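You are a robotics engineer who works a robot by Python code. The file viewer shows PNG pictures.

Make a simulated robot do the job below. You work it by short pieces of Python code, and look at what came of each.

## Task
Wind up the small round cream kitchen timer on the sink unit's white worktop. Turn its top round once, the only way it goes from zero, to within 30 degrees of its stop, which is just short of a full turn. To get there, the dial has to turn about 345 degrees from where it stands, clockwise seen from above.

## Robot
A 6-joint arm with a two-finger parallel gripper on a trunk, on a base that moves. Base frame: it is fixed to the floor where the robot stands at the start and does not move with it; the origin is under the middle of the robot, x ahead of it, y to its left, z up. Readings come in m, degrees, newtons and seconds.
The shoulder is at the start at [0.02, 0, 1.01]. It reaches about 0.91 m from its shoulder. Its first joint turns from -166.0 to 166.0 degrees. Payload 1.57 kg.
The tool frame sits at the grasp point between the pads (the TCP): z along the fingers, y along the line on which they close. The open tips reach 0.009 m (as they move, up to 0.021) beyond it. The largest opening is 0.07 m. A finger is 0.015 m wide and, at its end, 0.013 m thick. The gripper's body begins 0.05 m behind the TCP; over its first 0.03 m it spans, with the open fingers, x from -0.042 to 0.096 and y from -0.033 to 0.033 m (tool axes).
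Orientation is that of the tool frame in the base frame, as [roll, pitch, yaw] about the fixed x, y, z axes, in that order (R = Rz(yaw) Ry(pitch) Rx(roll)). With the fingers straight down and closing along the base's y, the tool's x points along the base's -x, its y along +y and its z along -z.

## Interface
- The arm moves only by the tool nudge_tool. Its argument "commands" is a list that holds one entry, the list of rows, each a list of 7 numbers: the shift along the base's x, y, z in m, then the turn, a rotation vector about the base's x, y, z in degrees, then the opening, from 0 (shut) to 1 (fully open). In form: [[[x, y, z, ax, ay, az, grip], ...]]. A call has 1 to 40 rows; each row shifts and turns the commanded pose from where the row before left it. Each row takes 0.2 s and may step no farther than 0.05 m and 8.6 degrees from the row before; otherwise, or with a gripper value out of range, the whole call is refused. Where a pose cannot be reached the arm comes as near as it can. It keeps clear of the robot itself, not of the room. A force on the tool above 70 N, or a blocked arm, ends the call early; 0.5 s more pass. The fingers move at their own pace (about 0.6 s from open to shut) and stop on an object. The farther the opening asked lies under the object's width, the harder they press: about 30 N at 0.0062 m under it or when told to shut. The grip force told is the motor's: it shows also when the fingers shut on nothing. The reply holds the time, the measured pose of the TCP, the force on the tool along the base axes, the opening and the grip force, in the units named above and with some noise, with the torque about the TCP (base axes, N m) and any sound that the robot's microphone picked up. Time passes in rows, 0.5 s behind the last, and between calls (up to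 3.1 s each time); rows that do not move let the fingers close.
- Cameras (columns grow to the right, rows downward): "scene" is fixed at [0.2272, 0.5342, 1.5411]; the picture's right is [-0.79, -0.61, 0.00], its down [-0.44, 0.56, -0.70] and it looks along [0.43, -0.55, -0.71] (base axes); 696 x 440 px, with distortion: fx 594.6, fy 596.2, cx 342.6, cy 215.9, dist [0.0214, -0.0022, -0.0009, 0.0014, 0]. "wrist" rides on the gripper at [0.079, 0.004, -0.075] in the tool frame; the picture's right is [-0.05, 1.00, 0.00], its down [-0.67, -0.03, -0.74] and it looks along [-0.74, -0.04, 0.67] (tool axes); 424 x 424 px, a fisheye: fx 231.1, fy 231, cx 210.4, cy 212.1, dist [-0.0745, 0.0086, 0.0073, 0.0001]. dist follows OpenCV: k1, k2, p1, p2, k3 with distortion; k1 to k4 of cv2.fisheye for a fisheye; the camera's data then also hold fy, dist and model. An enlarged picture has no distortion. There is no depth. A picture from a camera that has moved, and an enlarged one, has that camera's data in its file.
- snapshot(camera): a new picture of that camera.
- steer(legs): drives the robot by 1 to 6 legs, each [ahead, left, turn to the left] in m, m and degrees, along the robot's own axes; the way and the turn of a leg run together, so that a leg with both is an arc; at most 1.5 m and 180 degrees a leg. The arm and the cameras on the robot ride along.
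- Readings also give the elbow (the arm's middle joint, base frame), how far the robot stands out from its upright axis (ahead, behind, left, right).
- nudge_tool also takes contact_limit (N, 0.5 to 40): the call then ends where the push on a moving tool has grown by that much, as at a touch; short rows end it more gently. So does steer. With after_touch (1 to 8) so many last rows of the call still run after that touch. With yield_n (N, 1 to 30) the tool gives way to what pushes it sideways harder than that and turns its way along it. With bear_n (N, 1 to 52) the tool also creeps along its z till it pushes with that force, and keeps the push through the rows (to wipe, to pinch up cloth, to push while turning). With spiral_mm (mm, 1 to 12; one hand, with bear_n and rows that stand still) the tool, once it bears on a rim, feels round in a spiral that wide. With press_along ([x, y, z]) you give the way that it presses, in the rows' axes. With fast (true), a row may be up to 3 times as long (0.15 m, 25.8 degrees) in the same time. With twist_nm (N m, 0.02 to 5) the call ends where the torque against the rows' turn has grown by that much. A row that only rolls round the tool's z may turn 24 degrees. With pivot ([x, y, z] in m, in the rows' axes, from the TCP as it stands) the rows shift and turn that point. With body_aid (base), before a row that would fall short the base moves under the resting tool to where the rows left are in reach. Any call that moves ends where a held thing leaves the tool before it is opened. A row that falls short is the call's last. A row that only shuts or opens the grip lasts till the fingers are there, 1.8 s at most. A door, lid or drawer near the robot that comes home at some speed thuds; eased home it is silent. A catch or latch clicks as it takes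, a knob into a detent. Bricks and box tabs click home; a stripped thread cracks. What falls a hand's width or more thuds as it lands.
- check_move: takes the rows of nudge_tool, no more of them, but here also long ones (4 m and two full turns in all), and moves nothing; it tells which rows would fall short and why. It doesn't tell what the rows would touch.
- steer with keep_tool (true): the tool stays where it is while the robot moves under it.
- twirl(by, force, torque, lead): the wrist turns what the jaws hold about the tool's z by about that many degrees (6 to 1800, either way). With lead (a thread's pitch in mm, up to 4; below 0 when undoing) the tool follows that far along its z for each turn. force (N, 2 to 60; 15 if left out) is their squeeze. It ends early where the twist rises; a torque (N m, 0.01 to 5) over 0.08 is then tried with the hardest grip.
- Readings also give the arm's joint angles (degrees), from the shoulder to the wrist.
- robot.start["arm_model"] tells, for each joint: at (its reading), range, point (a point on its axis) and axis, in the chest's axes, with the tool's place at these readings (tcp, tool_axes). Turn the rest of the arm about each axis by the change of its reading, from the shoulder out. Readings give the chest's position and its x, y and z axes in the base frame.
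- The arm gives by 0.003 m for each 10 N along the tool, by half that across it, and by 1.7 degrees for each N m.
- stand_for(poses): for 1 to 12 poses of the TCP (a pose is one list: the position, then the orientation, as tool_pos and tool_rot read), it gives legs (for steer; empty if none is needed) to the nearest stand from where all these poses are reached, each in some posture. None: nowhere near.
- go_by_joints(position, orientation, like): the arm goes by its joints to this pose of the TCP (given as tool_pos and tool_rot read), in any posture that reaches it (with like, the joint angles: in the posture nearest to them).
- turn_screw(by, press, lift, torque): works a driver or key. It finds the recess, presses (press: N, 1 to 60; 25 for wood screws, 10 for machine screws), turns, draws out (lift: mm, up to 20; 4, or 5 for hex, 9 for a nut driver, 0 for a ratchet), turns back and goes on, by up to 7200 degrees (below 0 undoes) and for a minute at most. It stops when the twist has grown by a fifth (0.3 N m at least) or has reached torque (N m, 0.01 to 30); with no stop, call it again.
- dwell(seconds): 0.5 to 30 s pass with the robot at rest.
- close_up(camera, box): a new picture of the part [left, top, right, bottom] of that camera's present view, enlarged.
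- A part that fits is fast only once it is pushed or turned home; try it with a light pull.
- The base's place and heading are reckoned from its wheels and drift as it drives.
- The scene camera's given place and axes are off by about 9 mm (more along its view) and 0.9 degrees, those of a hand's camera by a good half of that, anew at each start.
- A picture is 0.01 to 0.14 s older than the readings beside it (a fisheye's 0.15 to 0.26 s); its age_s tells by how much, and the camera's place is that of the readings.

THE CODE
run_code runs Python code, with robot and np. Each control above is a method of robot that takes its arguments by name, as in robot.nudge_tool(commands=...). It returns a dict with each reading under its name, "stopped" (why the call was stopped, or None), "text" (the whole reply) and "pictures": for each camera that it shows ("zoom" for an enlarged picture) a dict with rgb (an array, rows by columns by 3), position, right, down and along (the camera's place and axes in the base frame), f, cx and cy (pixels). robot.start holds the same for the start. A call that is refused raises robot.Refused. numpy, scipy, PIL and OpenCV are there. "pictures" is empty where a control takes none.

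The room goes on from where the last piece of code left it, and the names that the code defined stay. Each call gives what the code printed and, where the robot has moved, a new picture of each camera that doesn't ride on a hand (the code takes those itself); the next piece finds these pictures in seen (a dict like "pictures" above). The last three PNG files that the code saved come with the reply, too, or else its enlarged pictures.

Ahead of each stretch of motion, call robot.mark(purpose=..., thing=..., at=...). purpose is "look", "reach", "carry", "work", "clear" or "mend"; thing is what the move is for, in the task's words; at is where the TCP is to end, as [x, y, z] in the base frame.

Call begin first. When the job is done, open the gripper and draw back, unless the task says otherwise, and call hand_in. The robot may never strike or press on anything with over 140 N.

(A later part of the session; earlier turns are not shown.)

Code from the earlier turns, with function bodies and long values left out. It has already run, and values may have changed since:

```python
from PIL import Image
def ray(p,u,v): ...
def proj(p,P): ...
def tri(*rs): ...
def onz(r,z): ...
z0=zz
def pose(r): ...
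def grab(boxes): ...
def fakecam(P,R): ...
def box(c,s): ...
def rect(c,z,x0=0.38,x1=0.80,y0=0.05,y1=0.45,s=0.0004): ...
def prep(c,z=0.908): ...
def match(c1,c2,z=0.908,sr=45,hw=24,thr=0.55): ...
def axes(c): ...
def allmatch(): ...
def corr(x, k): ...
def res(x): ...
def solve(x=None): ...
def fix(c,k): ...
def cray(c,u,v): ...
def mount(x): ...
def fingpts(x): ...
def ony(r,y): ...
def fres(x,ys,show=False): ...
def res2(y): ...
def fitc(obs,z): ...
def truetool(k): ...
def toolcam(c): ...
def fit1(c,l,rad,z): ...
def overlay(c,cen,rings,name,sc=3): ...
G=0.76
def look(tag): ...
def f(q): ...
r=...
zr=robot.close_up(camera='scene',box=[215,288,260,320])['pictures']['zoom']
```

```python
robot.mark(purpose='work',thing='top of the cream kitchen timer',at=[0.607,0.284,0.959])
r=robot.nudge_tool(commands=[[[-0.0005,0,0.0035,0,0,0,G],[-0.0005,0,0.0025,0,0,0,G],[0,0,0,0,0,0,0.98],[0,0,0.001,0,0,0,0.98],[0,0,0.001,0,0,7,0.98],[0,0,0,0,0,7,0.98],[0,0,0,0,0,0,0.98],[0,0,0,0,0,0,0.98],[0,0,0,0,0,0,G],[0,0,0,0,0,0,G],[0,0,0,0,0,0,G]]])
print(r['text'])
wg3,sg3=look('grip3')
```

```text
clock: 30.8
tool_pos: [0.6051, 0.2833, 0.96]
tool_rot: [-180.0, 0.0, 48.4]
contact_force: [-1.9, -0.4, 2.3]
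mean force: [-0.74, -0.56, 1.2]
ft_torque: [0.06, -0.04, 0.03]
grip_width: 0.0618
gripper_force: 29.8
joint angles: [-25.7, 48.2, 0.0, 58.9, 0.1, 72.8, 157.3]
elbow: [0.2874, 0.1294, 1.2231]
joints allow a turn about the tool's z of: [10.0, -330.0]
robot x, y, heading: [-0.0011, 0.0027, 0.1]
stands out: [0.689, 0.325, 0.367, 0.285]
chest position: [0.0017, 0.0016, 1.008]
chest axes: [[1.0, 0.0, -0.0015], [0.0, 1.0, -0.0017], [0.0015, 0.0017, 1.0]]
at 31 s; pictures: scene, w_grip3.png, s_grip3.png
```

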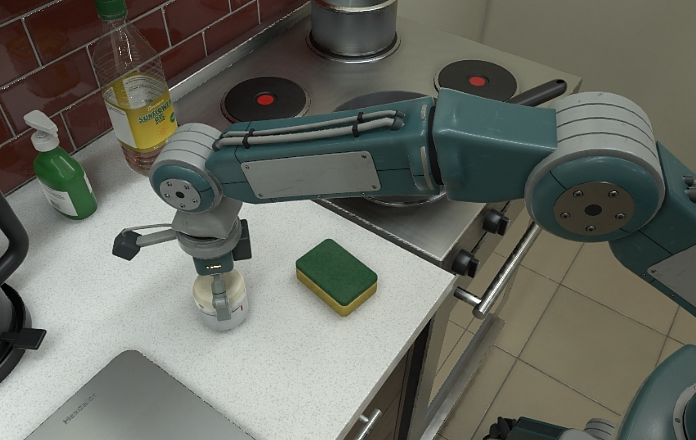

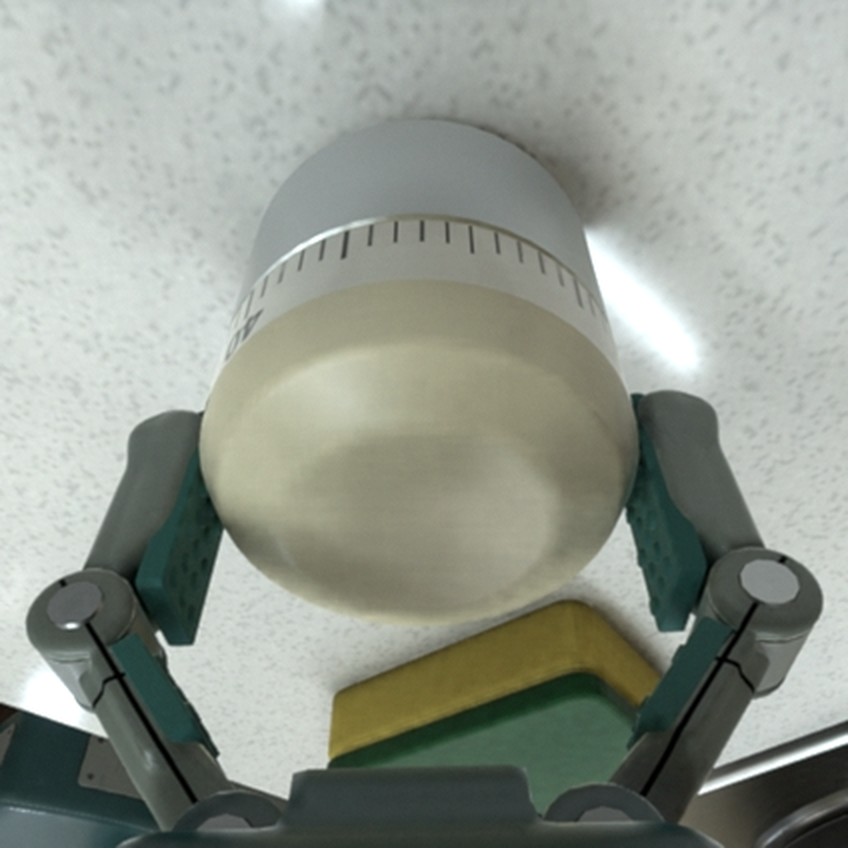

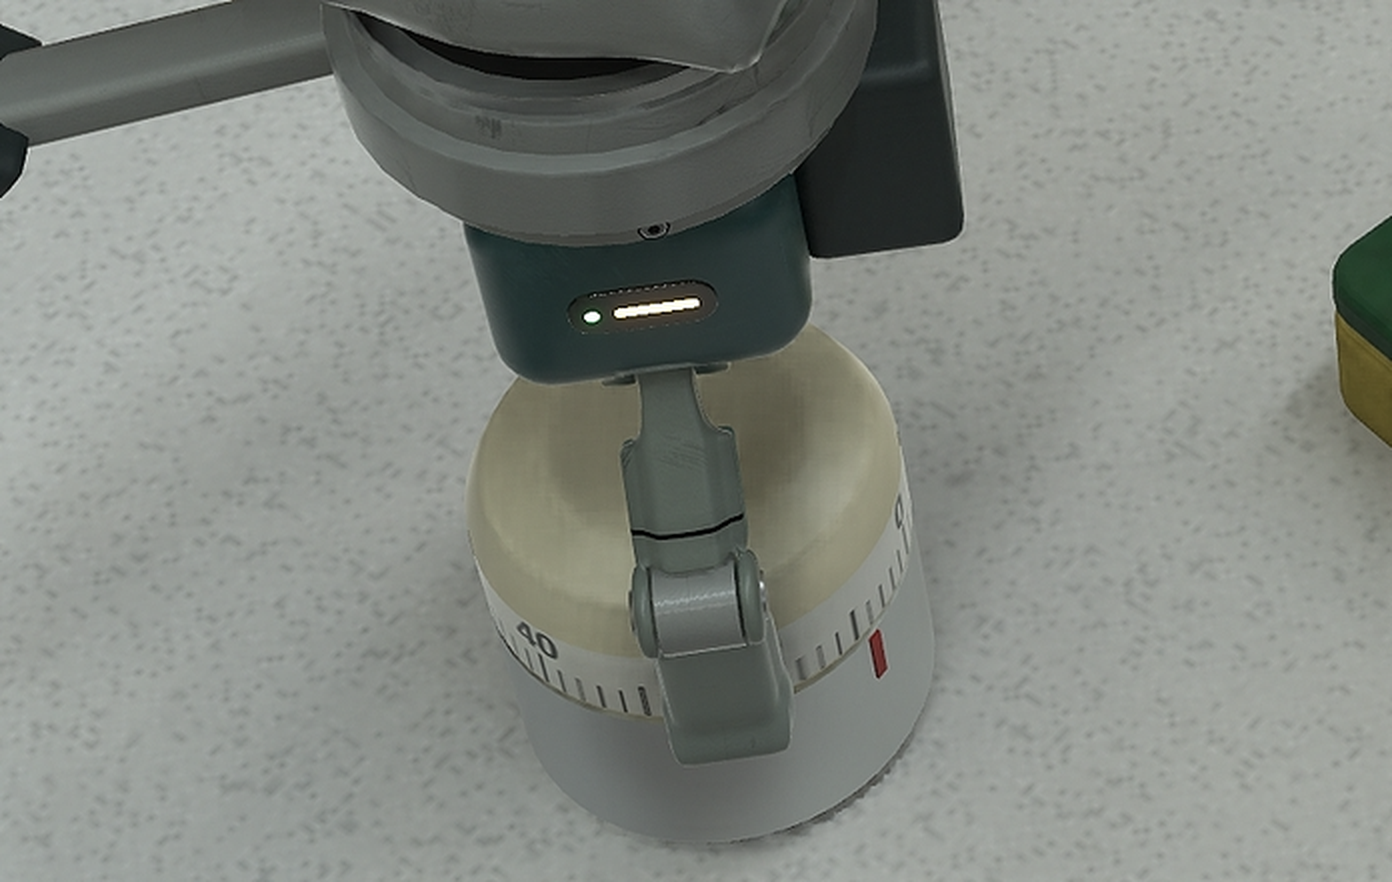

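```python
r=robot.nudge_tool(commands=[[[0,0,0,0,0,0,G]]*4+[[0,0,0,0,0,a_,G] for a_ in (-3,-3.5,-2.5,-2)]],bear_n=12,twist_nm=0.15)
print(r['text'])
w4,s4=look('345')
zr=robot.close_up(camera='scene',box=[215,288,260,320])['pictures']['zoom']
Image.fromarray(zr['rgb']).resize((1392,882),Image.LANCZOS).save('zr.png')
```

```text
clock: 32.8
tool_pos: [0.6063, 0.284, 0.9595]
tool_rot: [179.9, -0.2, 37.7]
contact_force: [-3.8, 0.2, 12.4]
ft_torque: [-0.01, 0.04, 0.02]
grip_width: 0.0618
gripper_force: 30.3
joint angles: [-25.7, 48.3, 0.0, 58.8, 0.1, 72.6, 168.0]
elbow: [0.2874, 0.1294, 1.2231]
joints allow a turn about the tool's z of: [0.0, -340.0]
robot x, y, heading: [-0.0012, 0.0027, 0.1]
stands out: [0.7, 0.325, 0.353, 0.285]
chest position: [0.0018, 0.0018, 1.0089]
chest axes: [[1.0, 0.0001, -0.0007], [-0.0001, 1.0, -0.0013], [0.0007, 0.0013, 1.0]]
at 33 s; pictures: scene, w_345.png, s_345.png, zr.png
```

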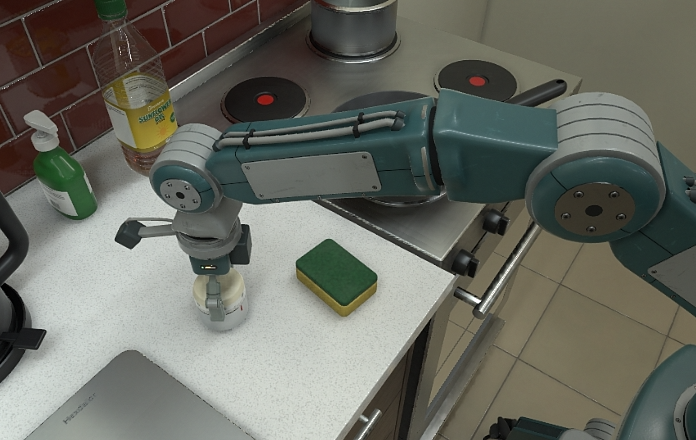

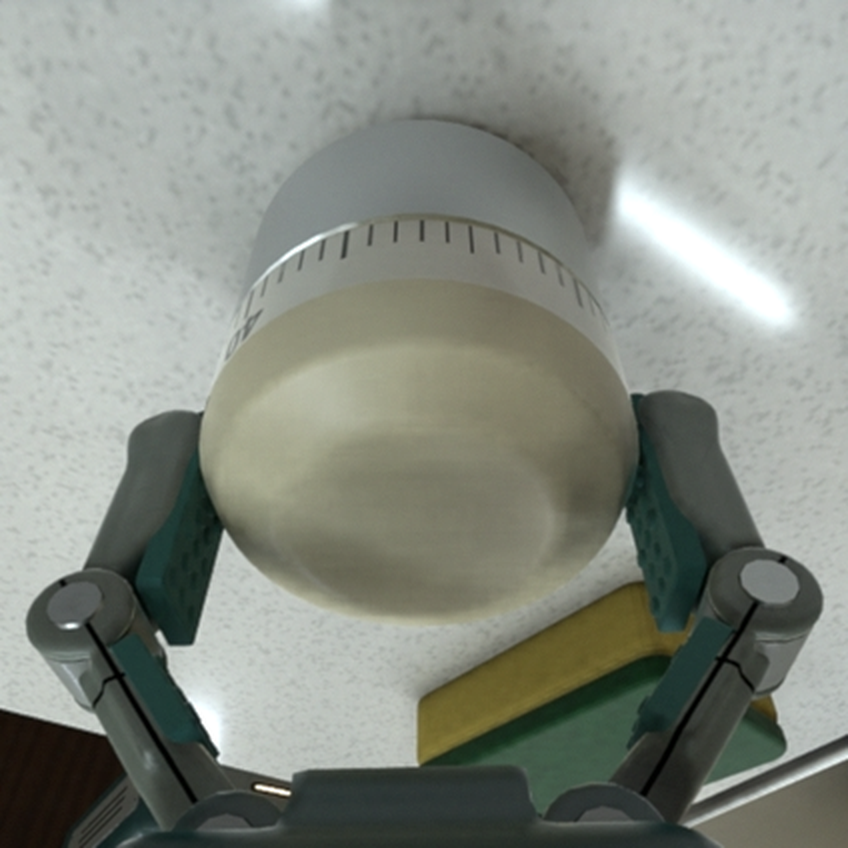

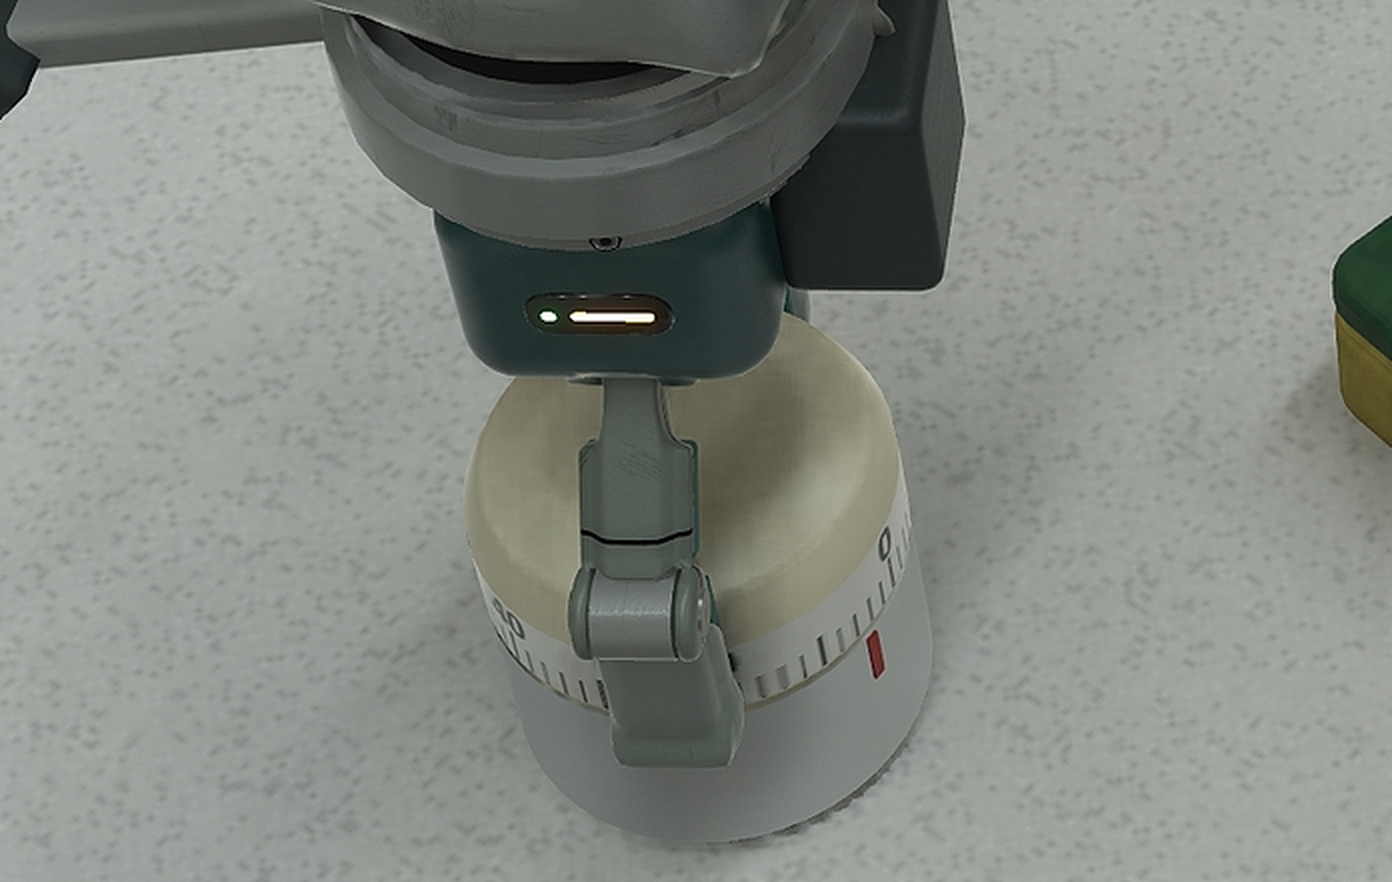

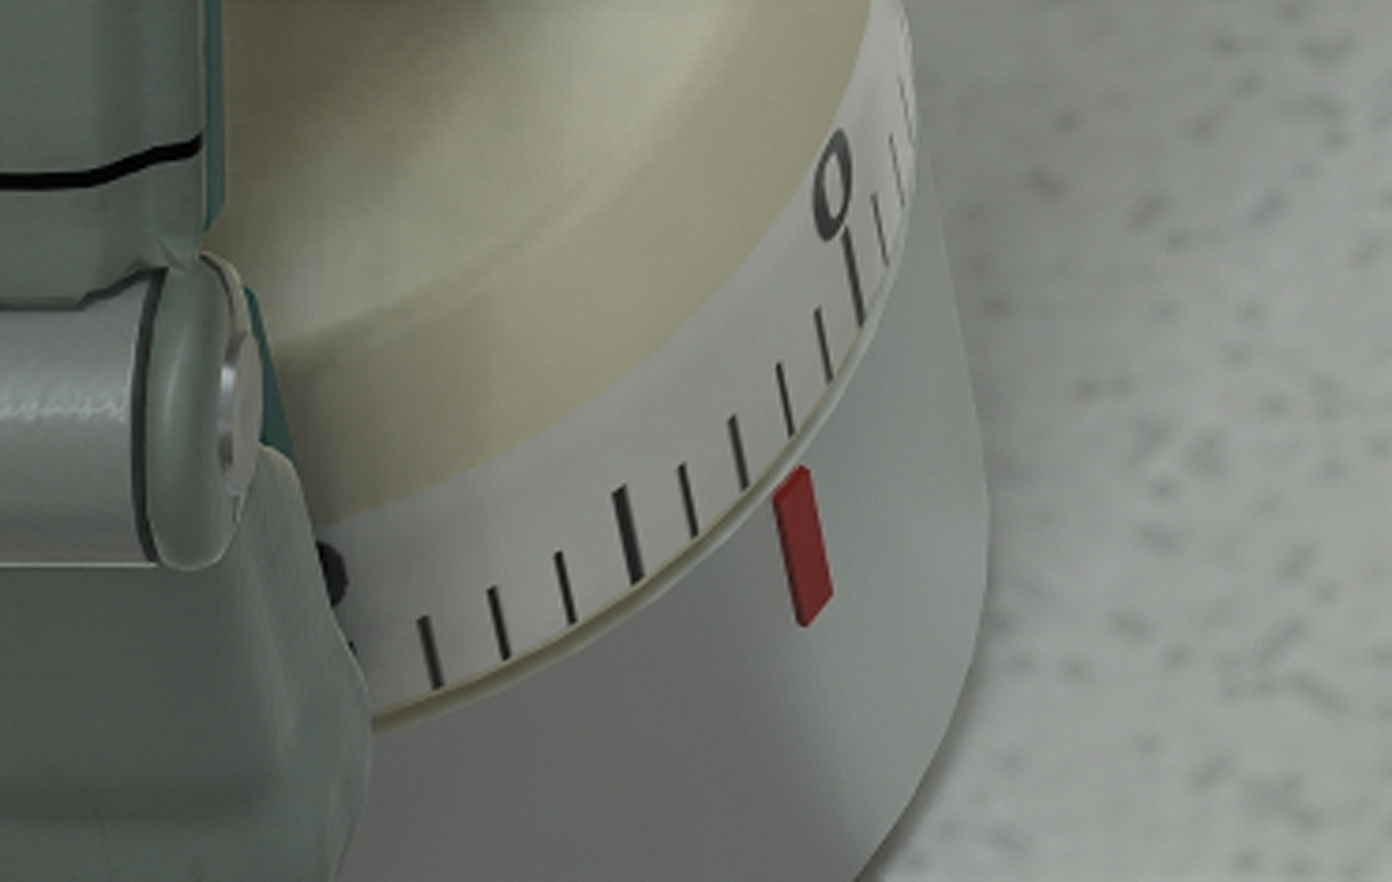

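```python
robot.mark(purpose='clear',thing='cream kitchen timer',at=[0.561,0.263,1.08])
r=robot.nudge_tool(commands=[[[0,0,0.005,0,0,0,G],[0,0,0,0,0,0,1],[0,0,0.001,0,0,0,1],[0,0,0.008,0,0,0,1],[0,0,0.018,0,0,0,1],[-0.003,-0.001,0.027,0,0,0,1],[-0.012,-0.006,0.03,0,0,0,1],[-0.018,-0.008,0.024,0,0,0,1],[-0.012,-0.006,0.012,0,0,0,1]]])
print(r['text'])
zf=robot.close_up(camera='scene',box=[170,245,270,345])['pictures']['zoom']
Image.fromarray(np.hstack([z0['rgb'],zf['rgb']])).save('final.png')
zr=robot.close_up(camera='scene',box=[215,288,260,320])['pictures']['zoom']
Image.fromarray(zr['rgb']).save('zr.png')
```

```text
clock: 35.4
tool_pos: [0.5623, 0.2612, 1.0797]
tool_rot: [179.9, -0.1, 37.6]
contact_force: [-0.2, 0.3, -0.4]
ft_torque: [0.0, -0.02, 0.02]
grip_width: 0.0702
gripper_force: 0.1
joint angles: [-25.5, 35.0, 0.0, 62.9, 0.1, 81.8, 168.0]
elbow: [0.2357, 0.1028, 1.2821]
joints allow a turn about the tool's z of: [0.0, -340.0]
robot x, y, heading: [-0.0011, 0.0027, 0.1]
stands out: [0.656, 0.325, 0.33, 0.285]
chest position: [-0.0001, 0.0022, 1.0091]
chest axes: [[1.0, 0.0, -0.0015], [0.0, 1.0, -0.0017], [0.0015, 0.0017, 1.0]]
at 35 s; pictures: scene, final.png, zr.png
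```

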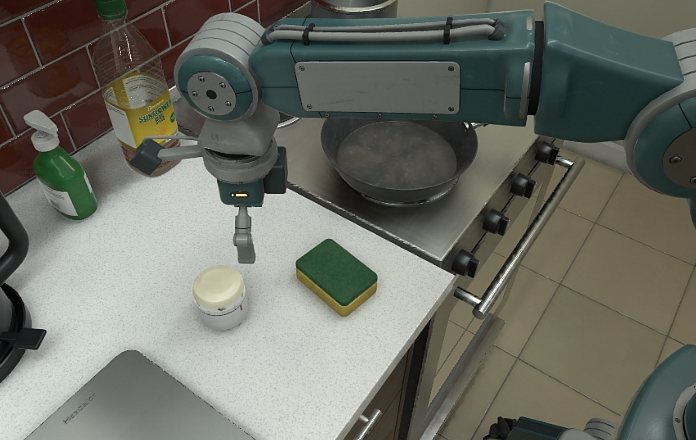

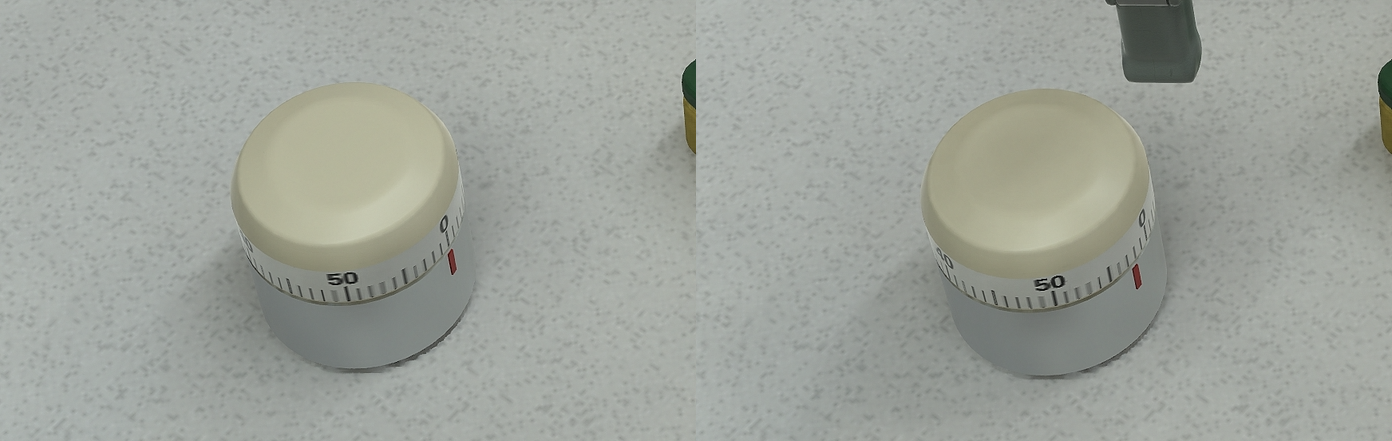

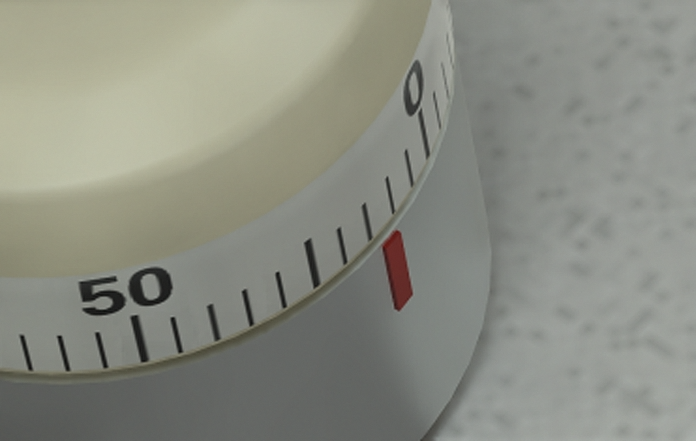

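Request:
hand_in()

```text
Handed in.
```

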